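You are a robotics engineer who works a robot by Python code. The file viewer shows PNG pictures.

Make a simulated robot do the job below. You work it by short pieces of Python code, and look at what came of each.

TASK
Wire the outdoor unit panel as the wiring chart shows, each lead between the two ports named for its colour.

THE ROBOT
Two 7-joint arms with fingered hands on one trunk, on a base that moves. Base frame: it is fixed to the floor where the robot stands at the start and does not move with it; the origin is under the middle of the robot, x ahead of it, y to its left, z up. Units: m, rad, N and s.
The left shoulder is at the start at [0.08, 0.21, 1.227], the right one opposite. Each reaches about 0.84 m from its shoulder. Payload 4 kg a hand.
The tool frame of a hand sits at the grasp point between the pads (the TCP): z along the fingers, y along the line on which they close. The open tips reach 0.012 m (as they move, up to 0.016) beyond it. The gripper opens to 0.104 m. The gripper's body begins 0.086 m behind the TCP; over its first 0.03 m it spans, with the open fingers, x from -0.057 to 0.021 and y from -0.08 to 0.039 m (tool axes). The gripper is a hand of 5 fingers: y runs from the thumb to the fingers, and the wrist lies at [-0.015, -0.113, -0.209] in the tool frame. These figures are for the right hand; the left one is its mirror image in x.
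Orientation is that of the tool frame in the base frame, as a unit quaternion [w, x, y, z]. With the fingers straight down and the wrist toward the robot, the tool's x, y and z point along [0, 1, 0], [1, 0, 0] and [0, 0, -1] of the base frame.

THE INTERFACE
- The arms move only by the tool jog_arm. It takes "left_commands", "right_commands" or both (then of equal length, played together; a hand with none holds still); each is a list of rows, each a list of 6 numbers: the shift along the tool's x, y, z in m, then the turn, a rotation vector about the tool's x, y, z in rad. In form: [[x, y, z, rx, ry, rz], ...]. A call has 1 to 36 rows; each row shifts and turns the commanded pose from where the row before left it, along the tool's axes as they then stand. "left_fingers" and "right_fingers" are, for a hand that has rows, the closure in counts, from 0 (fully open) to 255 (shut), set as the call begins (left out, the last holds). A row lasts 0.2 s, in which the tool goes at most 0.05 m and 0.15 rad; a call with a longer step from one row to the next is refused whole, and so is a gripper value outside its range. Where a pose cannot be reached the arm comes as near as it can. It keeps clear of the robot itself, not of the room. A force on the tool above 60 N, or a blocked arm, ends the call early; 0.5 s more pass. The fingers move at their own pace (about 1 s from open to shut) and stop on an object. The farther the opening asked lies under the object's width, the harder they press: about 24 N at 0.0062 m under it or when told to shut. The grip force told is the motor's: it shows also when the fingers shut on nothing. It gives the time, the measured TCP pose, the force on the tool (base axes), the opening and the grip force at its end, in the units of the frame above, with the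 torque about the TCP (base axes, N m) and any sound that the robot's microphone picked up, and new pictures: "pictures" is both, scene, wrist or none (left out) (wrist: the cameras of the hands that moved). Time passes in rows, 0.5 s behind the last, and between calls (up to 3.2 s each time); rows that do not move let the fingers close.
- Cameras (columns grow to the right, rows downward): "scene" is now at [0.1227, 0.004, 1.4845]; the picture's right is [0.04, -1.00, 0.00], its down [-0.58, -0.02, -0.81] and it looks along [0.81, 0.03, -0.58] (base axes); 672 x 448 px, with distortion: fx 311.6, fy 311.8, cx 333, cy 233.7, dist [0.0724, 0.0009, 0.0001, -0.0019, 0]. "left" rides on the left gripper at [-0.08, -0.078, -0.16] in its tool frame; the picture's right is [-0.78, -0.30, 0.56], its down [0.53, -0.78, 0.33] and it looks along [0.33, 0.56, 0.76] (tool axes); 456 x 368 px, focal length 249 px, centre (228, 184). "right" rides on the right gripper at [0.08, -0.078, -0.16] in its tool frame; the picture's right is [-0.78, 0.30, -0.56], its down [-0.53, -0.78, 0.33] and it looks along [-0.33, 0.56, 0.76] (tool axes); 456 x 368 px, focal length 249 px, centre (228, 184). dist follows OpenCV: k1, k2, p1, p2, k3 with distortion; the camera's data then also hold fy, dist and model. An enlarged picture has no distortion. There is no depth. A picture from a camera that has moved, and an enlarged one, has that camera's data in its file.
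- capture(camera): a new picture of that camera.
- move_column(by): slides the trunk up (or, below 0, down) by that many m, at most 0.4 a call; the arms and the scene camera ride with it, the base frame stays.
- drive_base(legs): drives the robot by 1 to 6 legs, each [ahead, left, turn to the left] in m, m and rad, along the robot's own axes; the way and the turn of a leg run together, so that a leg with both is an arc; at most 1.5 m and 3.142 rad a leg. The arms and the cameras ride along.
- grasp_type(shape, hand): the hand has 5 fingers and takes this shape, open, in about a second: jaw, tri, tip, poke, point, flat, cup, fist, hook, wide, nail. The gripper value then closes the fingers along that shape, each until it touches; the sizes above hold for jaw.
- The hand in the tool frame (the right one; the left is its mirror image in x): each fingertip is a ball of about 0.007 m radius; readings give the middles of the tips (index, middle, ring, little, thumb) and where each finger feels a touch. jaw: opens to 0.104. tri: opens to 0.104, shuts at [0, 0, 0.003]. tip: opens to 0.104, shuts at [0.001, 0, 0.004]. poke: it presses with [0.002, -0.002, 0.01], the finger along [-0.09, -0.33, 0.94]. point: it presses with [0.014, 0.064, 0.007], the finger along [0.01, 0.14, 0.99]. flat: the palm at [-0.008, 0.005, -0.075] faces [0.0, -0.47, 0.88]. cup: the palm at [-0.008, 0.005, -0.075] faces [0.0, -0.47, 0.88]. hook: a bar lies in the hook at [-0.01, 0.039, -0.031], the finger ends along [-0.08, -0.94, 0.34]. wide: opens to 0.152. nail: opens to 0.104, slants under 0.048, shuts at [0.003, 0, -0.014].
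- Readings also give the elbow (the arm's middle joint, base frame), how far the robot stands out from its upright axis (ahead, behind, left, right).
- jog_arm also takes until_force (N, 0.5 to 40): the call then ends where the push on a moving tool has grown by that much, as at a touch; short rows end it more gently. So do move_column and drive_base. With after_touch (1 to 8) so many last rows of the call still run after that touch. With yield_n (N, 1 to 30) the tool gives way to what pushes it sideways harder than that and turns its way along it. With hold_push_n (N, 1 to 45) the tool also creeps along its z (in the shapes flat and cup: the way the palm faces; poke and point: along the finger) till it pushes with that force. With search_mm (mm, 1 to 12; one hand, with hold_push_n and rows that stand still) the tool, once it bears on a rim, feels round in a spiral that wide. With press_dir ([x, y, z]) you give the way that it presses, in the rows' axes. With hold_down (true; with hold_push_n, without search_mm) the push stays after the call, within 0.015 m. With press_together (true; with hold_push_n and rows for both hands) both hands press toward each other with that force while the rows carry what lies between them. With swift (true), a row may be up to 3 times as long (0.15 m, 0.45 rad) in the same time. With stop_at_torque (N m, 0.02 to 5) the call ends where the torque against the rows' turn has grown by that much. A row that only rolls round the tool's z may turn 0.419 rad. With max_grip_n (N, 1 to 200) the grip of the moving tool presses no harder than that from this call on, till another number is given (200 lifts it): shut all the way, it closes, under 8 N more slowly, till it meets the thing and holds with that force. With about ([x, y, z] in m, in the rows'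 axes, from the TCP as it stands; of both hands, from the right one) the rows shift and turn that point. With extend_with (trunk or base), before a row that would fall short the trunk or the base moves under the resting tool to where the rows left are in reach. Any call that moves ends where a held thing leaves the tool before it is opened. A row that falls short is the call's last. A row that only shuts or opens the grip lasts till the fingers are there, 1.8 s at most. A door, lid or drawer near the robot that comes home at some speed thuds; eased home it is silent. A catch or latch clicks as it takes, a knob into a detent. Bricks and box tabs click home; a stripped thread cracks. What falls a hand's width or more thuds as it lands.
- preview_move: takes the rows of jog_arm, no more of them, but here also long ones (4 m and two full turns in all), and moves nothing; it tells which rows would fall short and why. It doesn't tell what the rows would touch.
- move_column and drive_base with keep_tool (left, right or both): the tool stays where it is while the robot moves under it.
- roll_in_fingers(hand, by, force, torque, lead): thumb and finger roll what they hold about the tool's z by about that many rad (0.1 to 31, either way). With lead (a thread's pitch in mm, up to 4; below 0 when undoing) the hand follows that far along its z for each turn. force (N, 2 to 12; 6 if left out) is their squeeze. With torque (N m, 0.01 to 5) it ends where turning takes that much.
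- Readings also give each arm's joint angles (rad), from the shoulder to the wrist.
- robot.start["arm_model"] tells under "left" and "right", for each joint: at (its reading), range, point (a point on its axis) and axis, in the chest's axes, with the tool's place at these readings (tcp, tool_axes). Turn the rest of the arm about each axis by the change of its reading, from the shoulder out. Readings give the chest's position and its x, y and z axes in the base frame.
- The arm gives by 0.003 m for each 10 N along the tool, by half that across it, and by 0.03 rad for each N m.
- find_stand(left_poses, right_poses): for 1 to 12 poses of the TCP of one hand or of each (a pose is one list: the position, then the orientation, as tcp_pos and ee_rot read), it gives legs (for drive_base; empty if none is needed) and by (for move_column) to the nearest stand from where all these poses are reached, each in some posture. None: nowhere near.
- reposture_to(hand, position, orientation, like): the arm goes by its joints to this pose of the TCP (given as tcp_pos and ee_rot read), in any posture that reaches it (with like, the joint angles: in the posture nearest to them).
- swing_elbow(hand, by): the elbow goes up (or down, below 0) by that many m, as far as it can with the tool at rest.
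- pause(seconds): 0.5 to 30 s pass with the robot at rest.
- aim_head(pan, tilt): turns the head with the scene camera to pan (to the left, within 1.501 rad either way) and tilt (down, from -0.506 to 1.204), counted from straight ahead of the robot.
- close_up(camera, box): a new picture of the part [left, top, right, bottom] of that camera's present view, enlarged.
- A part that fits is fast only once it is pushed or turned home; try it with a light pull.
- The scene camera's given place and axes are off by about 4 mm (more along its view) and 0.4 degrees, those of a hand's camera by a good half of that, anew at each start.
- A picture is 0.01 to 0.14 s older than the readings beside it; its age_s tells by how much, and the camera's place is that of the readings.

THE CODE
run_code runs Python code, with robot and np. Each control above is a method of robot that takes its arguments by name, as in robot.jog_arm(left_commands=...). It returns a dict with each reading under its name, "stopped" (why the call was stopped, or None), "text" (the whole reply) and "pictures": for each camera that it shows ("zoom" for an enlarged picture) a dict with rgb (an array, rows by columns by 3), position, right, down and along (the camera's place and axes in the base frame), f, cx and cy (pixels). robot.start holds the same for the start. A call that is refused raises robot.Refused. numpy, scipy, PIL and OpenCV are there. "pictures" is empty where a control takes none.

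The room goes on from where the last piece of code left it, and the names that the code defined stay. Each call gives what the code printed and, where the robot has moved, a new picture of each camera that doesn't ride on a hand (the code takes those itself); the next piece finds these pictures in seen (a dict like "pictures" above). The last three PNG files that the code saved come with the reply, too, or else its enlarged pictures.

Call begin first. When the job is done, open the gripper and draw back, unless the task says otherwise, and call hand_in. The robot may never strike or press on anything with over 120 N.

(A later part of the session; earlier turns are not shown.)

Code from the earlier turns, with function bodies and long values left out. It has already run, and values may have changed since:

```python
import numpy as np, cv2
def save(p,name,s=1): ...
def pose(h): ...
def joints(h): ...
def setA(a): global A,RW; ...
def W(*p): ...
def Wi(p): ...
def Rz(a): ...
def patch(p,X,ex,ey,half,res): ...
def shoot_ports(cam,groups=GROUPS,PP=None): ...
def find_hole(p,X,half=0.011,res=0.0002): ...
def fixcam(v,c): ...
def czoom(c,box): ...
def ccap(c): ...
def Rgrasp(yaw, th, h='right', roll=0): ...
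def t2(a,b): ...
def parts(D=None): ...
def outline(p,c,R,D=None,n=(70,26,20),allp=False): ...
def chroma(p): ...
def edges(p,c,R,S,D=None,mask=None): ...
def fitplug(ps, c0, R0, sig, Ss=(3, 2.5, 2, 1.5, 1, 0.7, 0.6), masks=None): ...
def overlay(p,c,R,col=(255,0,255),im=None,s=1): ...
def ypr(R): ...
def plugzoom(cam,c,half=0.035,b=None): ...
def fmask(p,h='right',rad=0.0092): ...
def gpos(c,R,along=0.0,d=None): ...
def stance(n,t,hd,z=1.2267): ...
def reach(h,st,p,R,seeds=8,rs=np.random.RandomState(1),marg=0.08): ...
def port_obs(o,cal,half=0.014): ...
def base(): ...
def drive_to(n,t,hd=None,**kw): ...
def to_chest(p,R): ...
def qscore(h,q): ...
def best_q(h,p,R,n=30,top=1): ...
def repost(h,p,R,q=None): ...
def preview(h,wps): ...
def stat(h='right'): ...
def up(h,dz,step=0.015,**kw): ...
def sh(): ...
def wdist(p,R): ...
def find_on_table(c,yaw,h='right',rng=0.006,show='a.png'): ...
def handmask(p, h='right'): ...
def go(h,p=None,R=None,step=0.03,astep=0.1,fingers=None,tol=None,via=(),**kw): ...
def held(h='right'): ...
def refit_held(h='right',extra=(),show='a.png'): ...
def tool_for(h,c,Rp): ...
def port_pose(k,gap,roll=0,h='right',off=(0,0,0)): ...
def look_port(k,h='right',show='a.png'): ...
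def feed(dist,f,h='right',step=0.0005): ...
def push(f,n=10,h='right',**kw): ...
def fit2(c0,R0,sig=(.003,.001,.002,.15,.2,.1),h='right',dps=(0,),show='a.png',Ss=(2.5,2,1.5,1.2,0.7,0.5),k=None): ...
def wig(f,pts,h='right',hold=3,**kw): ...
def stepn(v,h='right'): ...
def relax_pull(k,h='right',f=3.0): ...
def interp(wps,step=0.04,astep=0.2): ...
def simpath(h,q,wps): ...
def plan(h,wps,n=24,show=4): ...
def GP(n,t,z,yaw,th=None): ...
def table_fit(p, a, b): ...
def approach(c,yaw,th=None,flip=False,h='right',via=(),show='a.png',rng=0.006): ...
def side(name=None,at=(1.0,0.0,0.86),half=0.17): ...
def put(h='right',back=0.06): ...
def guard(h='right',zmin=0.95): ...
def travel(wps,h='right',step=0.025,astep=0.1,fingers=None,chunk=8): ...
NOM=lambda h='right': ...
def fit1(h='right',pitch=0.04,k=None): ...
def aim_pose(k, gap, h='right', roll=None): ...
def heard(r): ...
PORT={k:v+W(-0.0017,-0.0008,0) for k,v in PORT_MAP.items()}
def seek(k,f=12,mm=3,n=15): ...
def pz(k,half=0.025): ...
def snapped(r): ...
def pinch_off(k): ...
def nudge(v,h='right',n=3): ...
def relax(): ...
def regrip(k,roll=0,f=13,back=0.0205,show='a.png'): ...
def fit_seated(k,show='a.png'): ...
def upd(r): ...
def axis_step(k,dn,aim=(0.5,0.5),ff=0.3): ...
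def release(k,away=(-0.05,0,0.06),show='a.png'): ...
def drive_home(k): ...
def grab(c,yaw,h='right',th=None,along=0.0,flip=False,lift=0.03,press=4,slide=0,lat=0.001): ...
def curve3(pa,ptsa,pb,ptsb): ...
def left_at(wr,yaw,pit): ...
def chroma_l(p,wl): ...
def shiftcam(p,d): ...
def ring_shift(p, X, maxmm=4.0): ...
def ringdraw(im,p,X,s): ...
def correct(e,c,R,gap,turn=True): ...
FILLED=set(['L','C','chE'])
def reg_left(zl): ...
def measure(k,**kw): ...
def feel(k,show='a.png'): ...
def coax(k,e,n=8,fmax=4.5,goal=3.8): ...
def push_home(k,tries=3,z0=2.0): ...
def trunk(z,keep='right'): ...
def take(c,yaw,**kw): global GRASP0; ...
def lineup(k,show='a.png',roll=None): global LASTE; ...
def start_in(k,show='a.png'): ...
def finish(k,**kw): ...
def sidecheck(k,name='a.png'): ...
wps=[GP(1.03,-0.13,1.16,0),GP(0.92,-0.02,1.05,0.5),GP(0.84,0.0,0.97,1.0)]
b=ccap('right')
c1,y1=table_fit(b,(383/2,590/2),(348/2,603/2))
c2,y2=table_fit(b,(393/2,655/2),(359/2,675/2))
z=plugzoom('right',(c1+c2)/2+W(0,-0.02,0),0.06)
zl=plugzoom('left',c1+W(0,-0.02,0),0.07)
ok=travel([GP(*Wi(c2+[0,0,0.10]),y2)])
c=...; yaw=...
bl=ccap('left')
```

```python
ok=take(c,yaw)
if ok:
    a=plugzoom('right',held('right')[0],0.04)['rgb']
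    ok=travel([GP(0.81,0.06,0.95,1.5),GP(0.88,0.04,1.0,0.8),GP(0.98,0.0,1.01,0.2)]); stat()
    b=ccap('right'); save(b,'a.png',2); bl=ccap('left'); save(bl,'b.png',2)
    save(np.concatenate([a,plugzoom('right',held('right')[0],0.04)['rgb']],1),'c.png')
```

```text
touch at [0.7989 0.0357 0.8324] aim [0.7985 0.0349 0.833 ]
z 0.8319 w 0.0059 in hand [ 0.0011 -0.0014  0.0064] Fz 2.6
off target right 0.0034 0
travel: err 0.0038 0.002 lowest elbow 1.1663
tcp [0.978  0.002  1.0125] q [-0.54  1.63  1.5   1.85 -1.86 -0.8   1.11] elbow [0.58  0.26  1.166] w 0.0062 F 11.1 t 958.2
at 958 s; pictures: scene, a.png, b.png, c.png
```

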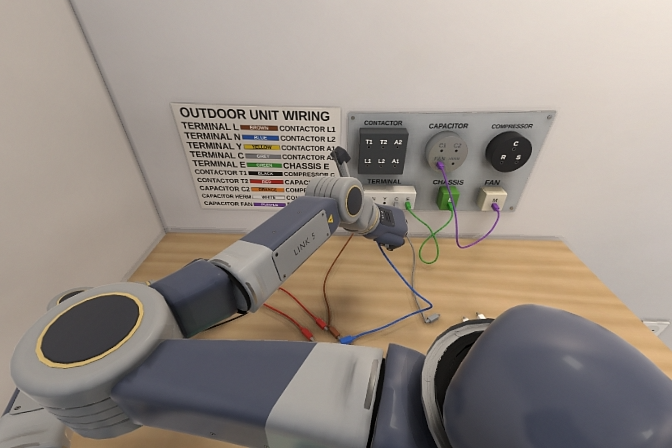

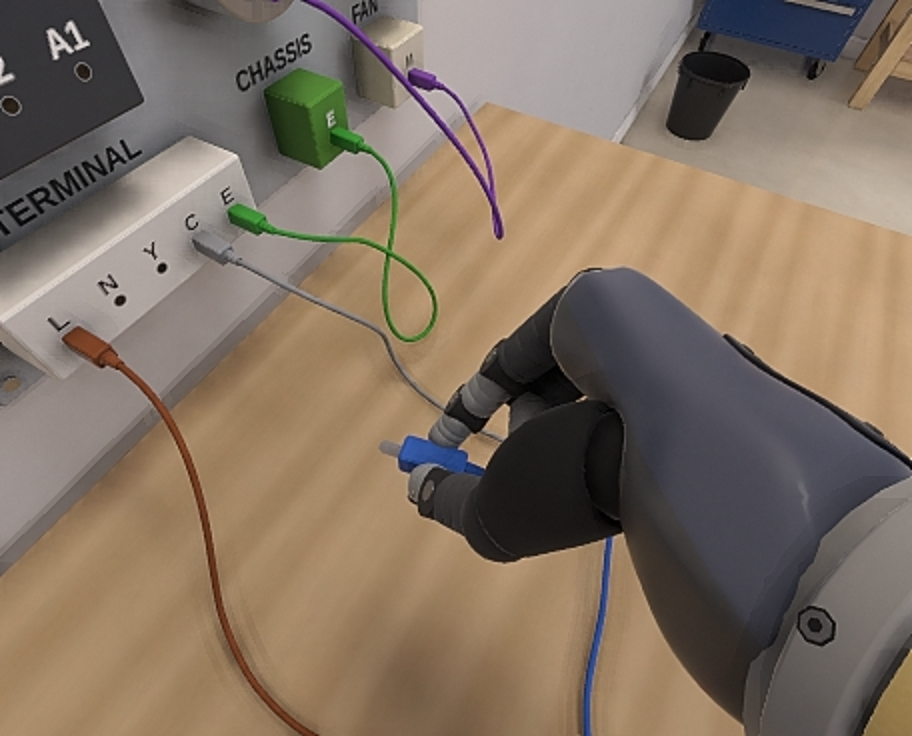

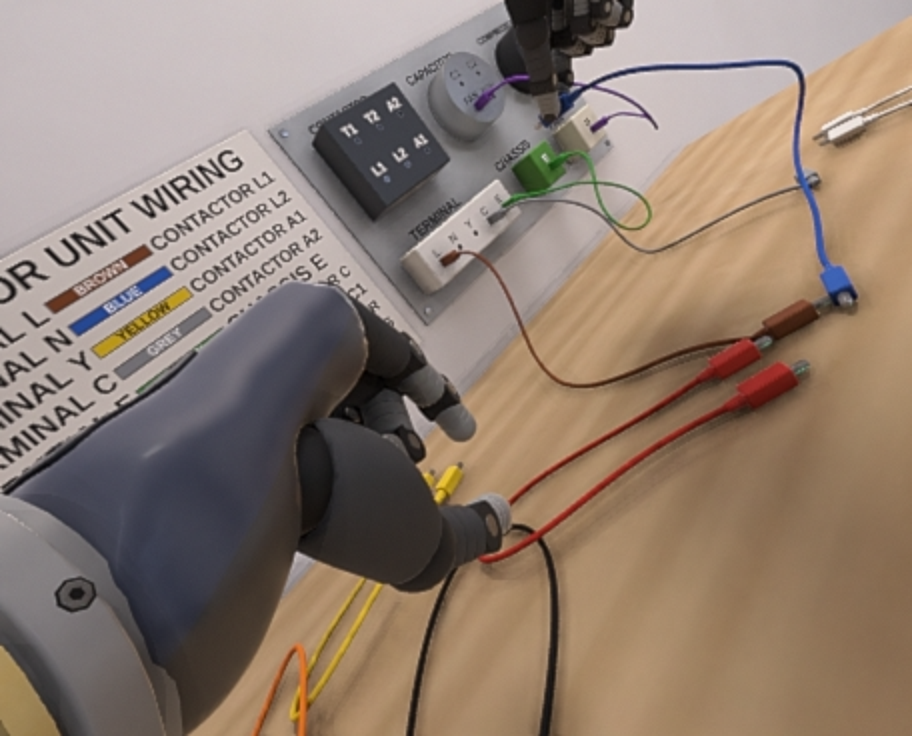

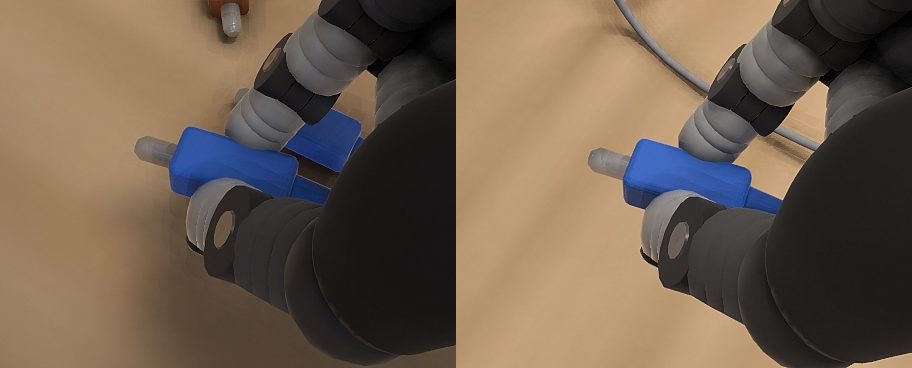

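```python
k='N'
ok=travel([GP(1.08,-0.012,0.99,0),aim_pose(k,0.04)],step=0.018); stat()
if ok: e=lineup(k)
bl=ccap('left'); save(bl,'b.png',2)
```

```text
travel: err 0.0027 0.003 lowest elbow 1.1155
tcp [ 1.142  -0.0159  0.9658] q [ 0.01  1.47  1.44  1.02 -2.01 -1.01  1.7 ] elbow [0.727 0.184 1.116] w 0.0062 F 10.9 t 961.7
held [ 1.1 -1.1  6.4] tip-hole [-12.    0.6  -0.4] yaw,pitch [-0.001  0.   ] q 0.46 ring [-0.1  0.8  0. ] 0.57 left [0.2 0.6] 1 g 10.6
held [ 0.2 -0.8  5.8] tip-hole [-4.4 -0.9  1.2] yaw,pitch [0.007 0.   ] q 0.46 ring [-1.2 -0.4  0. ] 0.51 left [0. 0.] 0 g 11.1
held [ 1.4 -0.4  6.6] tip-hole [-3.3 -0.6 -0.9] yaw,pitch [0.009 0.   ] q 0.45 ring [0.5 0.4 0. ] 0.53 left [0. 0.] 0 g 11.0
at 967 s; pictures: scene, a.png, b.png
```

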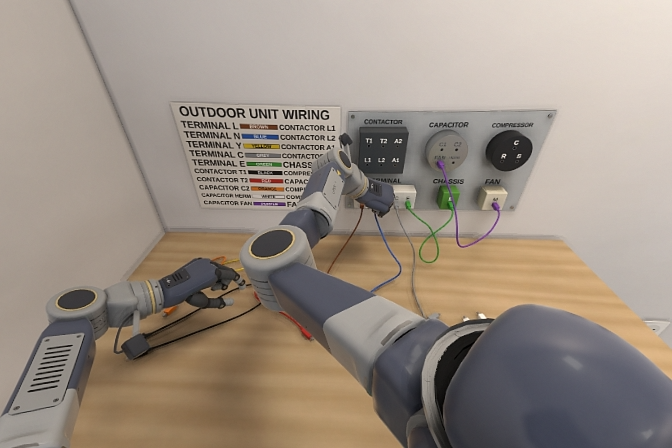

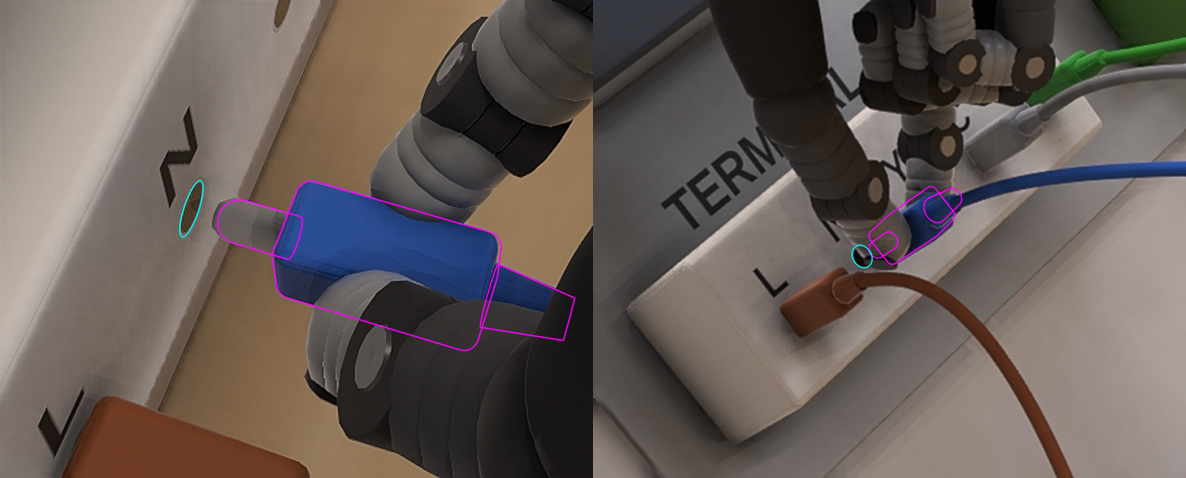

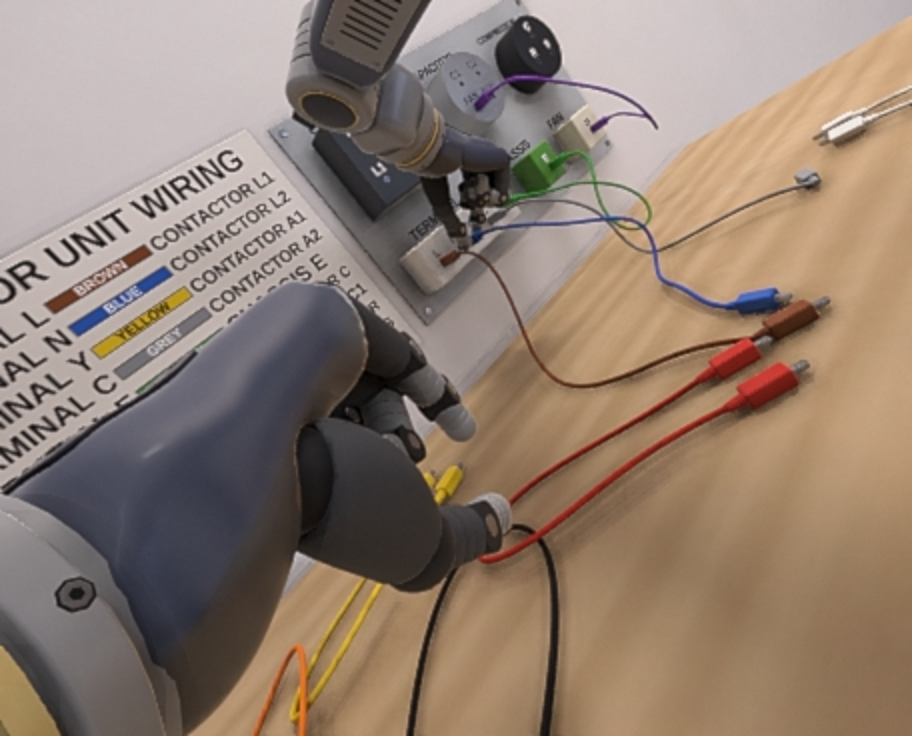

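```python
def settle(k,tt=0.2,zz=0.9):
    o=pinch_off(k); d=np.clip([tt-o[1],zz-o[2]],-2.5,2.5)
    wig(13,[tuple(d*s) for s in (0.2,0.4,0.6,0.8,1)],hold=3); print('  settle pinch',pinch_off(k).round(1))
def finish2(k,show='a.png'):
    ok=push_home(k)
    if ok:
        settle(k); release(k,show=show); FILLED.add(k)
    else:
        save(np.concatenate([pz(k)['rgb'],plugzoom('left',PORT[k],0.03)['rgb']],1),show,1.3)
    print(k,'snap',ok); return ok
e=start_in(k,show='b.png')
if e[0]>1.6: finish2(k)
```

```text
first touch: tip by arm [ 2.2 -1.4 -2.1] F [-0.   0.5  0.4] pinch [-21.6   0.2   0.1]
held [ 0.9 -1.1  6.3] tip-hole [ 1.3 -0.8 -2.1] yaw,pitch [-0.033  0.   ] q 0.44 ring [ 0.8 -0.4  0. ] 0.39 left [0. 0.] 0 g 14.6
  tip [ 1.8 -1.2 -1.9] F [-2.8  0.5  0.3] g 23.4
  tip [ 2.4 -0.9 -1.3] F [-4.   1.1  0.6] g 24.4
  tip [ 2.7 -0.6 -1.1] F [-4.6  0.5  0.4] g 24.1
  tip [ 2.2  0.1 -1.1] F [-3.1 -0.3  0.3] g 24.5
  tip [ 2.4  0.1 -1. ] F [-4.1 -0.6  0.7] g 24.3
  tip [ 2.7  1.3 -0.7] F [-2.7 -0.4 -0.2] g 23.7
  tip [ 3.6  0.2 -1.3] F [-5.5 -0.9  0.5] g 23.9
held [0.6 0.5 6.1] tip-hole [ 3.2 -0.6 -1.3] yaw,pitch [-0.002 -0.   ] q 0.4 ring [ 0.4 -0.1  0. ] 0.37 left [0. 0.] 0 g 23.9
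moved [ 3.6315 -0.1486  2.3   ] F [-10.883   -2.3001   1.3   ] [-10.5718  -2.2649   0.63  ] w 0.0045 24.0
  pinch [-15.3   0.3   2.7]
moved [-1.7723  1.4383 -1.6   ] F [-11.4723  -3.3114   1.4   ] [-11.8931  -2.9406   1.59  ] w 0.0047 23.8
  pinch [-17.1   1.8   1.1]
>> 983.8 heard: snap
moved [ 3.8472 -1.2038  0.    ] F [-10.2486  -1.6019   2.5   ] [-9.9302 -1.6391  2.42  ] w 0.0046 23.6
['heard: snap']
  pinch [-13.2   0.6   1.2]
moved [ 0.3675 -0.7778 -0.3   ] F [-12.6197  -0.665    4.2   ] [-12.2938  -0.9983   2.99  ] w 0.0043 24.0
  settle pinch [-12.8  -0.2   0.9]
N snap True
at 991 s; pictures: scene, b.png, a.png
```

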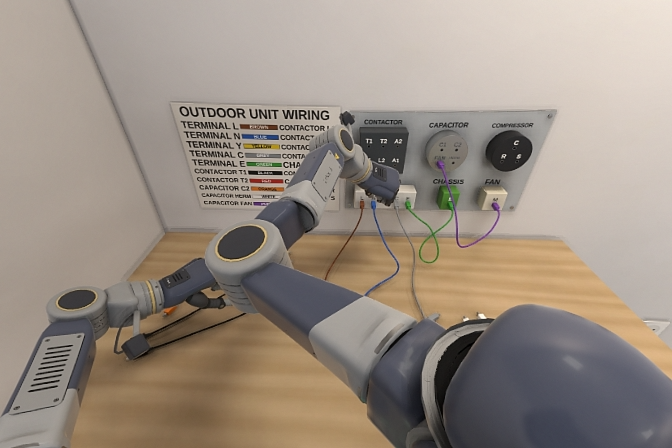

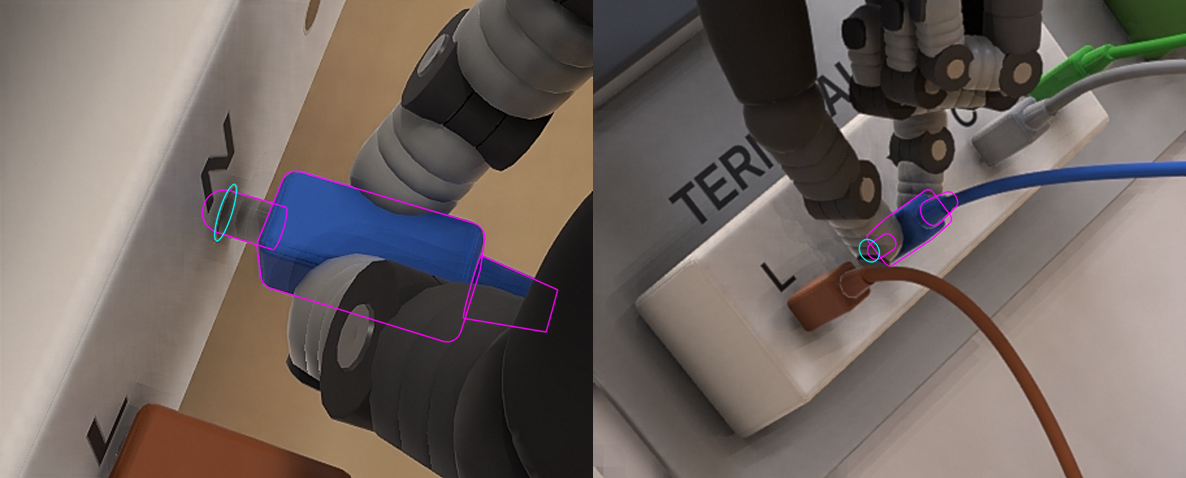

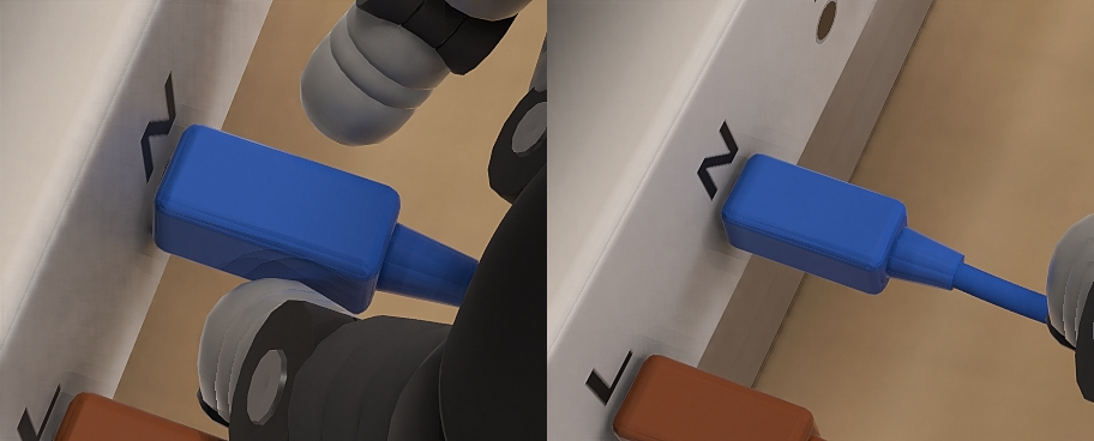

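```python
ims=[]
for kk in ('N','L','C'):
    try:
        fit_seated(kk)
    except Exception as ex: print(kk,ex)
    ims.append(plugzoom('right',PORT[kk]+W(-0.006,0,0),0.018)['rgb'])
save(np.concatenate(ims,1),'b.png')
```

```text
N [-11.4   0.3  -1.2] [-0.014  0.016  0.032] 0.6028368794326241
L [-11.2   0.5  -1. ] [-0.019  0.011 -0.024] 0.6187050359712231
C [-11.4   1.8  -0.3] [-0.074  0.007 -0.058] 0.5454545454545454
at 991 s; pictures: a.png, b.png
```

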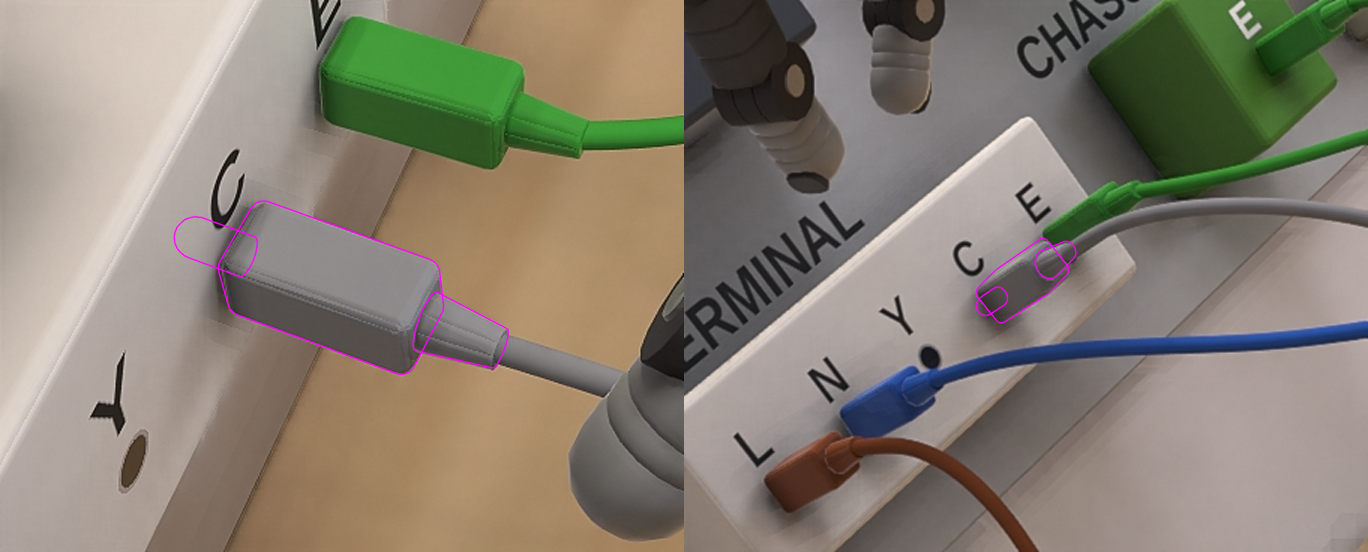

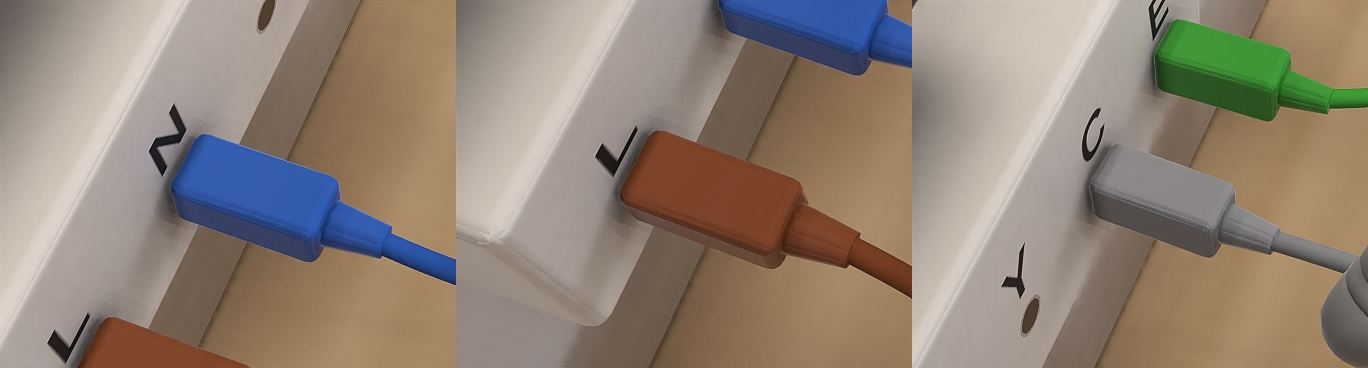

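```python
LP=pose('left'); LQ=joints('left')
travel([GP(1.05,0.0,1.06,0.2)])
print(preview('left',[(LP[0]+W(-0.16,0.03,0.0),LP[1])]))
travel([(LP[0]+W(-0.16,0.03,0.0),LP[1])],h='left'); stat('left')
for c_ in ((1.098,0.234),(1.134,0.242)):
    print(wdist(*GP(*c_,0.833,1.7,0)), wdist(*GP(*c_,0.833,-1.45)))
wps=[GP(1.03,0.08,1.0,0.9,0.3),GP(1.06,0.18,0.94,1.7,0)]
print(preview('right',wps+[GP(1.098,0.234,0.86,1.7,0)]))
```

```text
travel: err 0.0041 0.004 lowest elbow 1.1729
every row is in reach
left fingertips at the last pose, as now bent (base frame): [[0.668, 0.436, 0.929], [0.635, 0.474, 0.954], [0.639, 0.491, 0.958], [0.642, 0.503, 0.963], [0.644, 0.455, 0.905]]
travel: err 0.0029 0.002 lowest elbow 0.8913
tcp [0.7263 0.3248 0.9196] q [-0.24  0.61  0.07  1.32  1.26 -1.55 -1.2 ] elbow [0.363 0.343 0.891] w 0.0243 F 0.0 t 994.6
0.5328335156000626 0.7997897973829047
0.5678443393715137 0.8341521707816244
every row is in reach
right fingertips at the last pose, as now bent (base frame): [[1.056, 0.43, 0.859], [1.039, 0.415, 0.91], [1.041, 0.398, 0.918], [1.044, 0.387, 0.925], [1.023, 0.419, 0.86]]
at 995 s; pictures: scene
```

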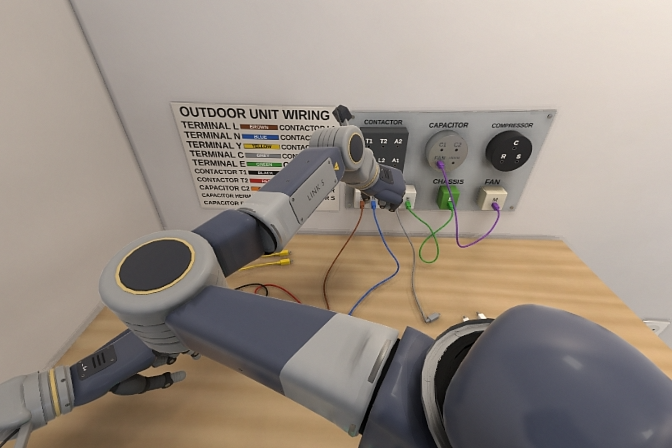

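```python
ok=travel(wps); stat()
b=ccap('right'); save(b,'a.png',2)
```

```text
travel: err 0.0026 0.002 lowest elbow 1.2101
tcp [1.0603 0.1778 0.9413] q [-0.24  1.76  1.83  1.26 -1.55 -0.79 -0.46] elbow [0.662 0.224 1.21 ] w 0.0198 F 0.1 t 1000.1
at 1000 s; pictures: scene, a.png
```

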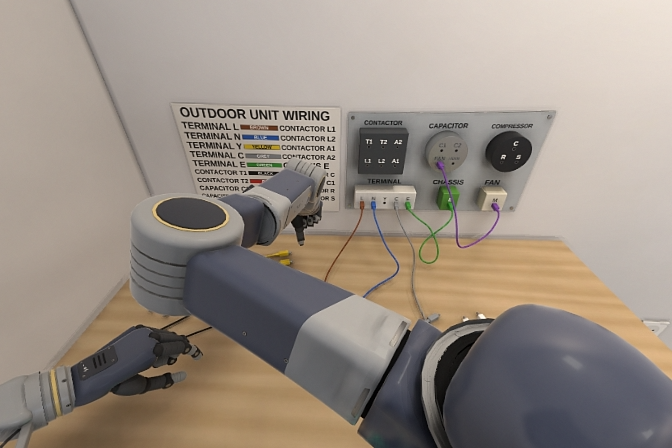

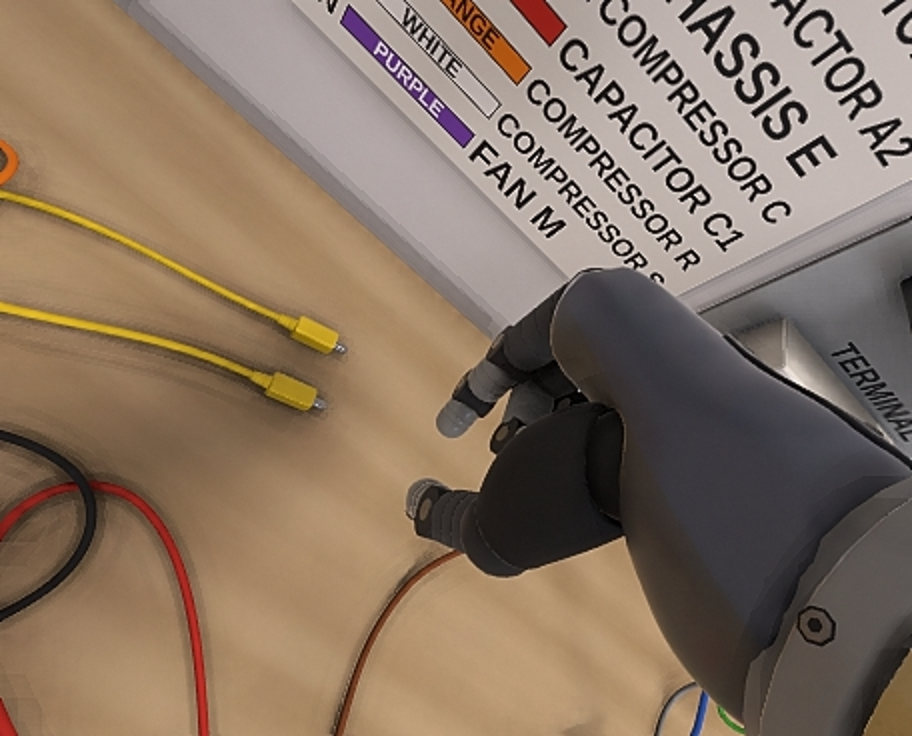

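```python
c1,y1=table_fit(b,(315/2,333/2),(346/2,349/2)); c2,y2=table_fit(b,(292/2,391/2),(326/2,405/2))
for n_,t_,y_ in ((1.05,0.15,-0.6),(1.02,0.14,-0.5),(1.0,0.14,-0.5),(1.0,0.14,-0.3),(0.95,0.03,-0.6),(1.0,0.02,-0.6)):
    print(n_,t_,y_,round(wdist(*GP(n_,t_,0.833,y_)),3), preview('right',[GP(n_,t_,0.88,2.0,0),GP(n_,t_,0.84,y_+np.pi,0)])[:60].split('\n')[0])
c,yaw,q=approach(c1,y1,0,True); stat(); print(Wi(c),yaw,q)
```

```text
[1.1343 0.2436 0.8272] -1.28
[1.0952 0.2327 0.8272] -1.25
1.05 0.15 -0.6 0.618 every row is in reach
1.02 0.14 -0.5 0.573 every row is in reach
1.0 0.14 -0.5 0.558 every row is in reach
1.0 0.14 -0.3 0.527 every row is in reach
0.95 0.03 -0.6 0.474 every row is in reach
1.0 0.02 -0.6 0.511 every row is in reach
off target right 0.0039 0.007
fit [1.1332 0.242  0.8272] yaw -1.3 q 0.76
off target right 0.0037 0.008
fit [1.1354 0.2422 0.8271] yaw -1.294 q 0.9
tcp [1.1284 0.2398 0.8464] q [ 0.02  1.48  1.83  0.65 -1.58 -0.71 -0.25] elbow [0.728 0.18  1.13 ] w 0.0232 F 0.0 t 1002.9
[1.1354 0.2422 0.8271] -1.294442594444508 0.9
at 1003 s; pictures: scene, a.png
```

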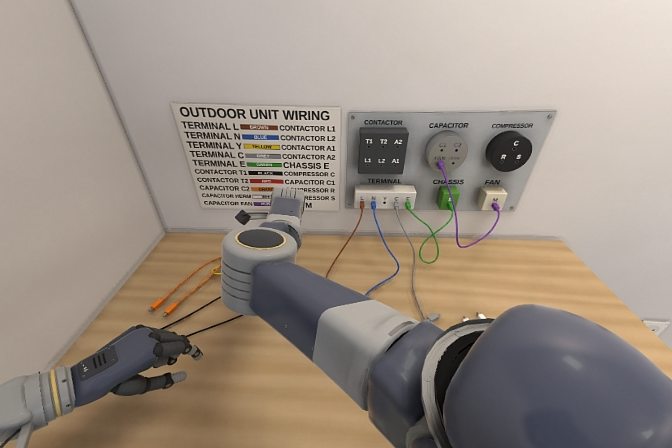

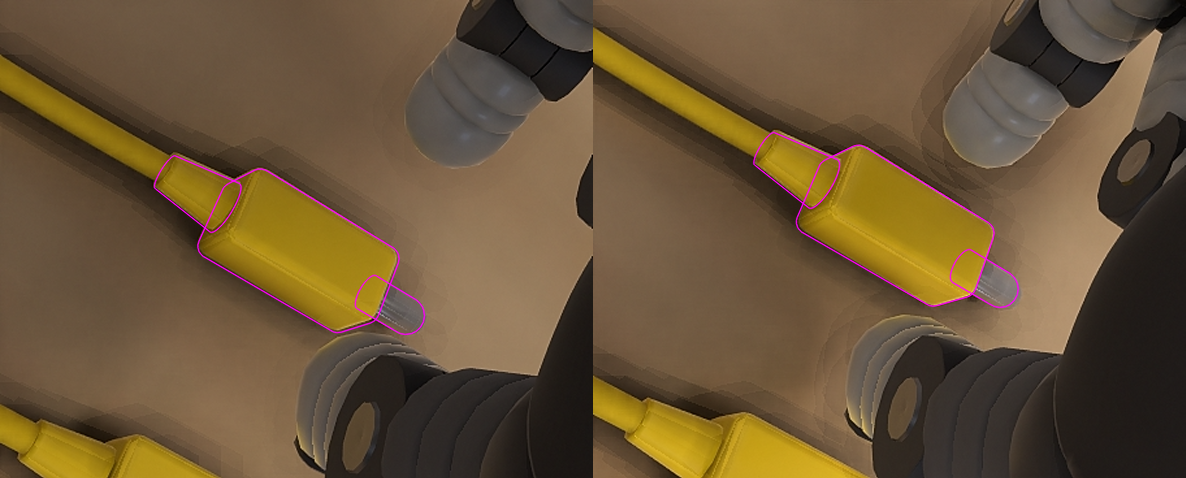

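```python
ok=grab(c,yaw,th=0,flip=True,press=0)
if ok:
    wps=[GP(1.10,0.17,0.875,2.0,0),GP(1.02,0.135,0.865,2.66,0)]
    print(preview('right',wps)[:80])
    ok=travel(wps,step=0.012,astep=0.07); stat()
    if ok:
        c,yaw=put()
        b=ccap('right'); save(b,'a.png',2)
```

```text
touch at [1.1378 0.2452 0.8321] aim [1.1364 0.2425 0.833 ]
z 0.8322 w 0.0074 in hand [-0.0023  0.0007  0.0051] Fz 1.0
every row is in reach
right fingertips at the last pose, as now bent (base frame
travel: err 0.0014 0.007 lowest elbow 1.1804
tcp [1.0209 0.1345 0.8641] q [ 0.09  1.71  2.06  1.25 -1.19 -1.23 -1.81] elbow [0.744 0.166 1.201] w 0.0061 F 23.6 t 1015.0
put at [1.0235 0.1358 0.8272] yaw -0.48 z 0.832
at 1022 s; pictures: scene, a.png
```

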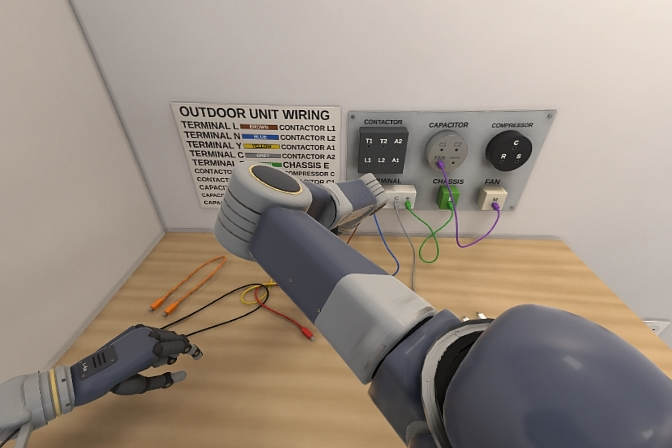

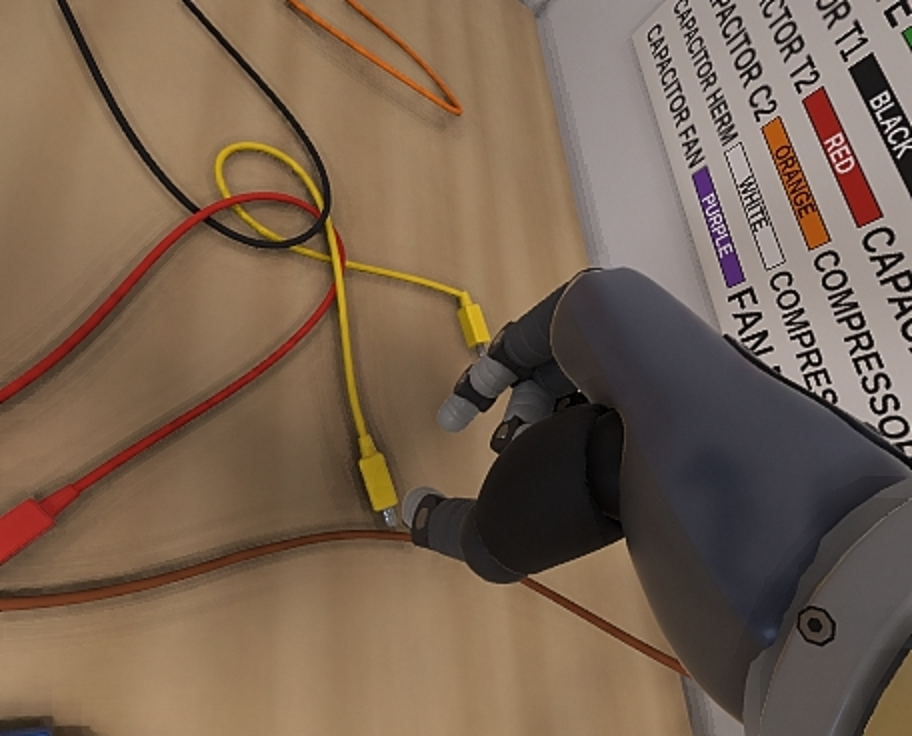

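```python
z=czoom('right',(95,60,195,145)) if False else None
try:
    z=czoom('right',[95,60,200,145]); save(z,'a.png',2)
except Exception as ex: print(ex)
bl=ccap('left'); save(bl,'b.png',2)
c,yaw=table_fit(b,(377/2,481/2),(391/2,526/2))
```

```text
[1.0234 0.1343 0.8272] -1.24
at 1022 s; pictures: a.png, b.png
```

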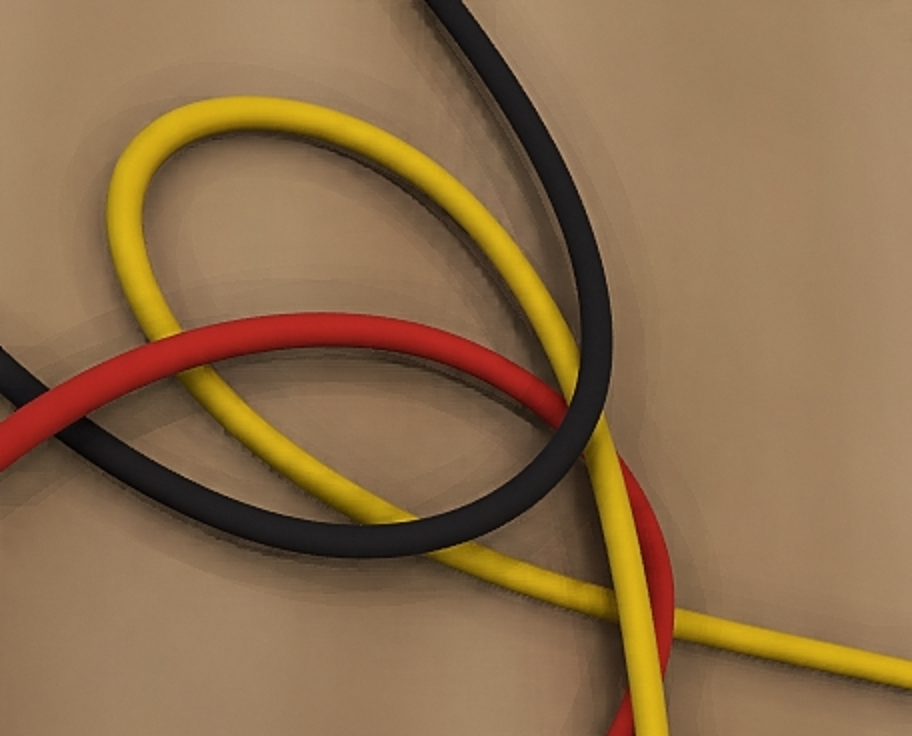

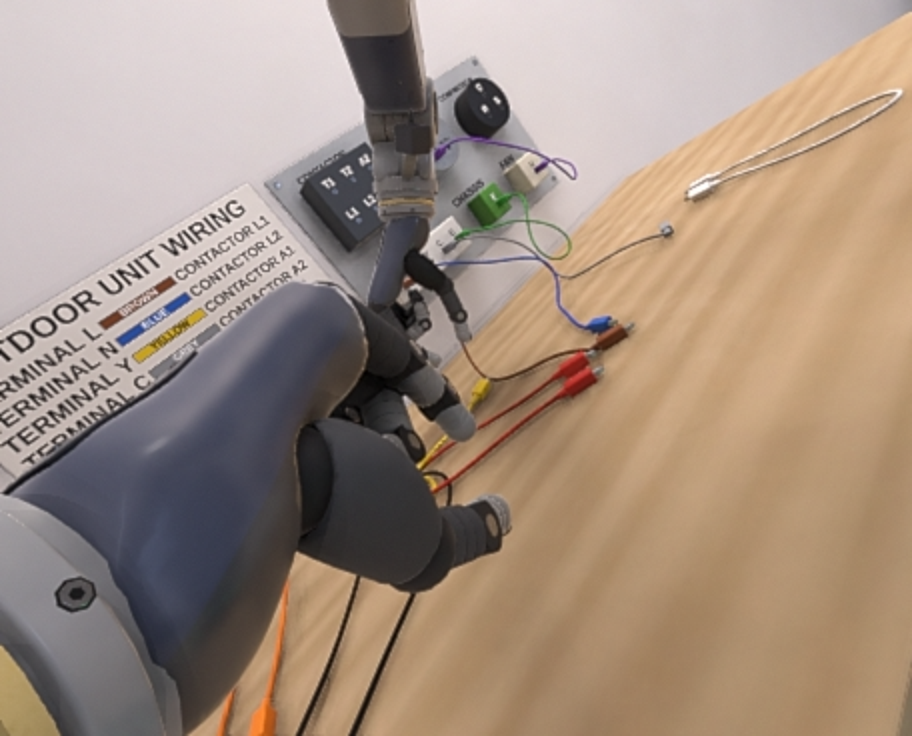

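```python
c,yaw,q=approach(c,yaw,0,True,show='b.png'); print(Wi(c),yaw,q)
ok=q>0.6 and grab(c,yaw,th=0,flip=True,press=0,lift=0.02)
if ok:
    ok=travel([GP(1.10,0.17,0.86,1.7,0),GP(1.15,0.17,0.865,1.7,0),GP(1.15,0.13,0.89,1.7,0)],step=0.012,astep=0.07); stat()
    b=ccap('right'); save(b,'a.png',2)
```

```text
fit [1.024  0.13   0.8272] yaw -1.274 q 0.44
fit [1.0242 0.13   0.8272] yaw -1.293 q 0.45
[1.0242 0.13   0.8272] -1.2929860005139875 0.44871794871794873
at 1026 s; pictures: scene, b.png
```

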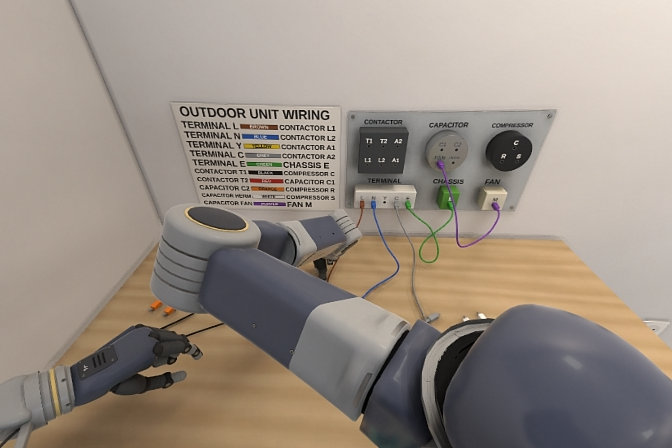

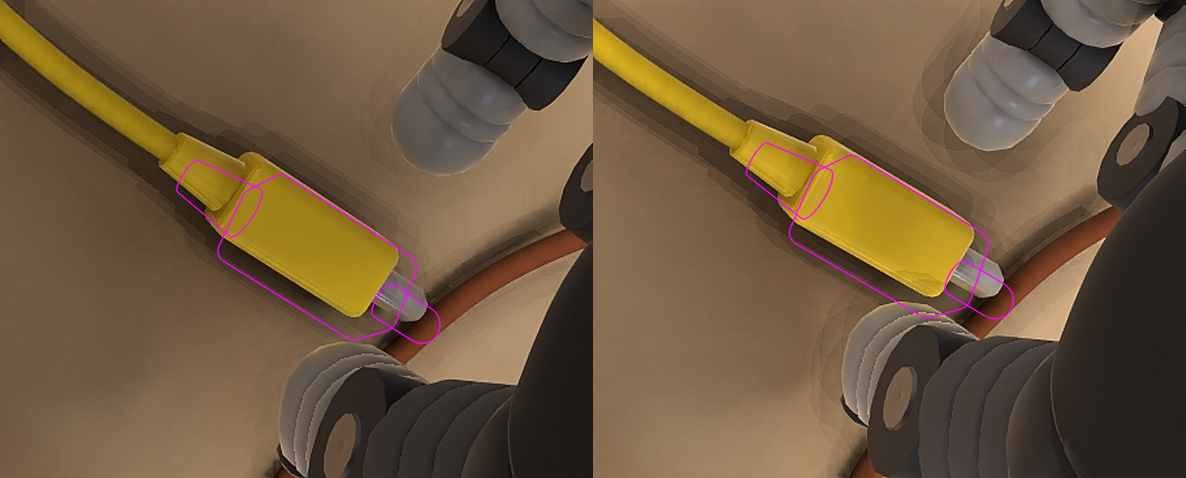

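```python
d=RW@Rz(yaw)@[1,0,0]; c=c-0.004*d+W(0.001,0,0)
ok=grab(c,yaw,th=0,flip=True,press=0,lift=0.02)
if ok:
    ok=travel([GP(1.10,0.17,0.86,1.7,0),GP(1.15,0.17,0.865,1.7,0),GP(1.15,0.13,0.89,1.7,0)],step=0.012,astep=0.07); stat()
    b=ccap('right'); save(b,'a.png',2)
```

```text
touch at [1.0238 0.1316 0.833 ] aim [1.0251 0.1341 0.833 ]
z 0.8329 w 0.0071 in hand [0.0021 0.0004 0.0057] Fz -0.7
travel: err 0.0015 0.007 lowest elbow 1.1638
tcp [1.1505 0.1286 0.8897] q [ 0.12  1.61  1.89  0.84 -1.56 -0.75 -0.42] elbow [0.75  0.161 1.168] w 0.0067 F 24.7 t 1037.8
at 1038 s; pictures: scene, a.png
```

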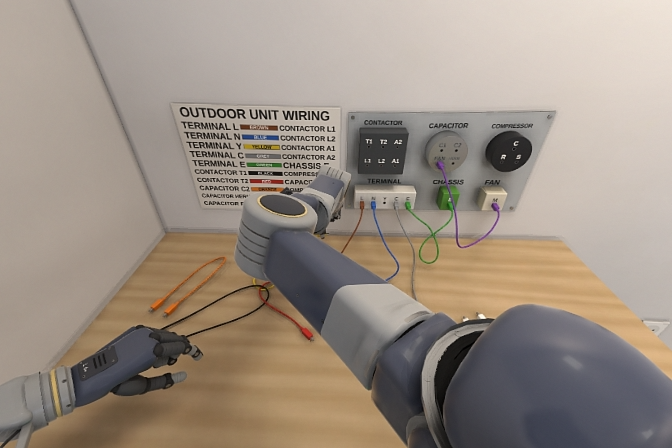

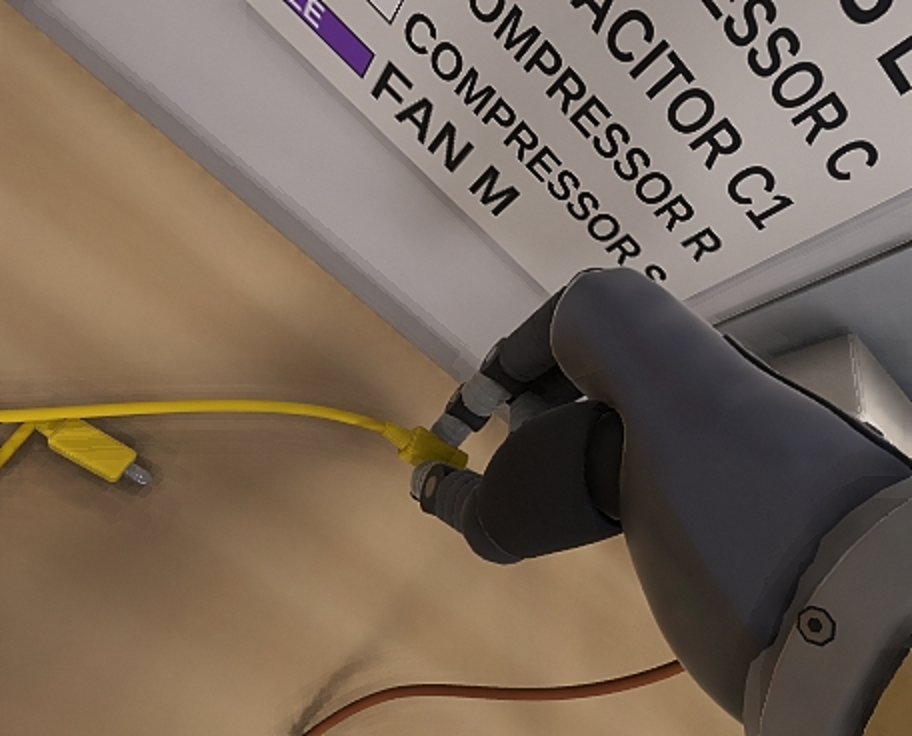

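```python
ok=travel([GP(1.14,0.16,0.96,1.7,0)],step=0.012,astep=0.07)
z=czoom('scene',[215,255,305,315]); save(z,'b.png',1.5)
b=ccap('right'); save(b,'a.png',2)
z=plugzoom('left',W(1.0,0.27,0.84),0.12); save(z,'c.png',2)
```

```text
travel: err 0.0024 0.008 lowest elbow 1.1955
at 1041 s; pictures: scene, b.png, a.png, c.png
```

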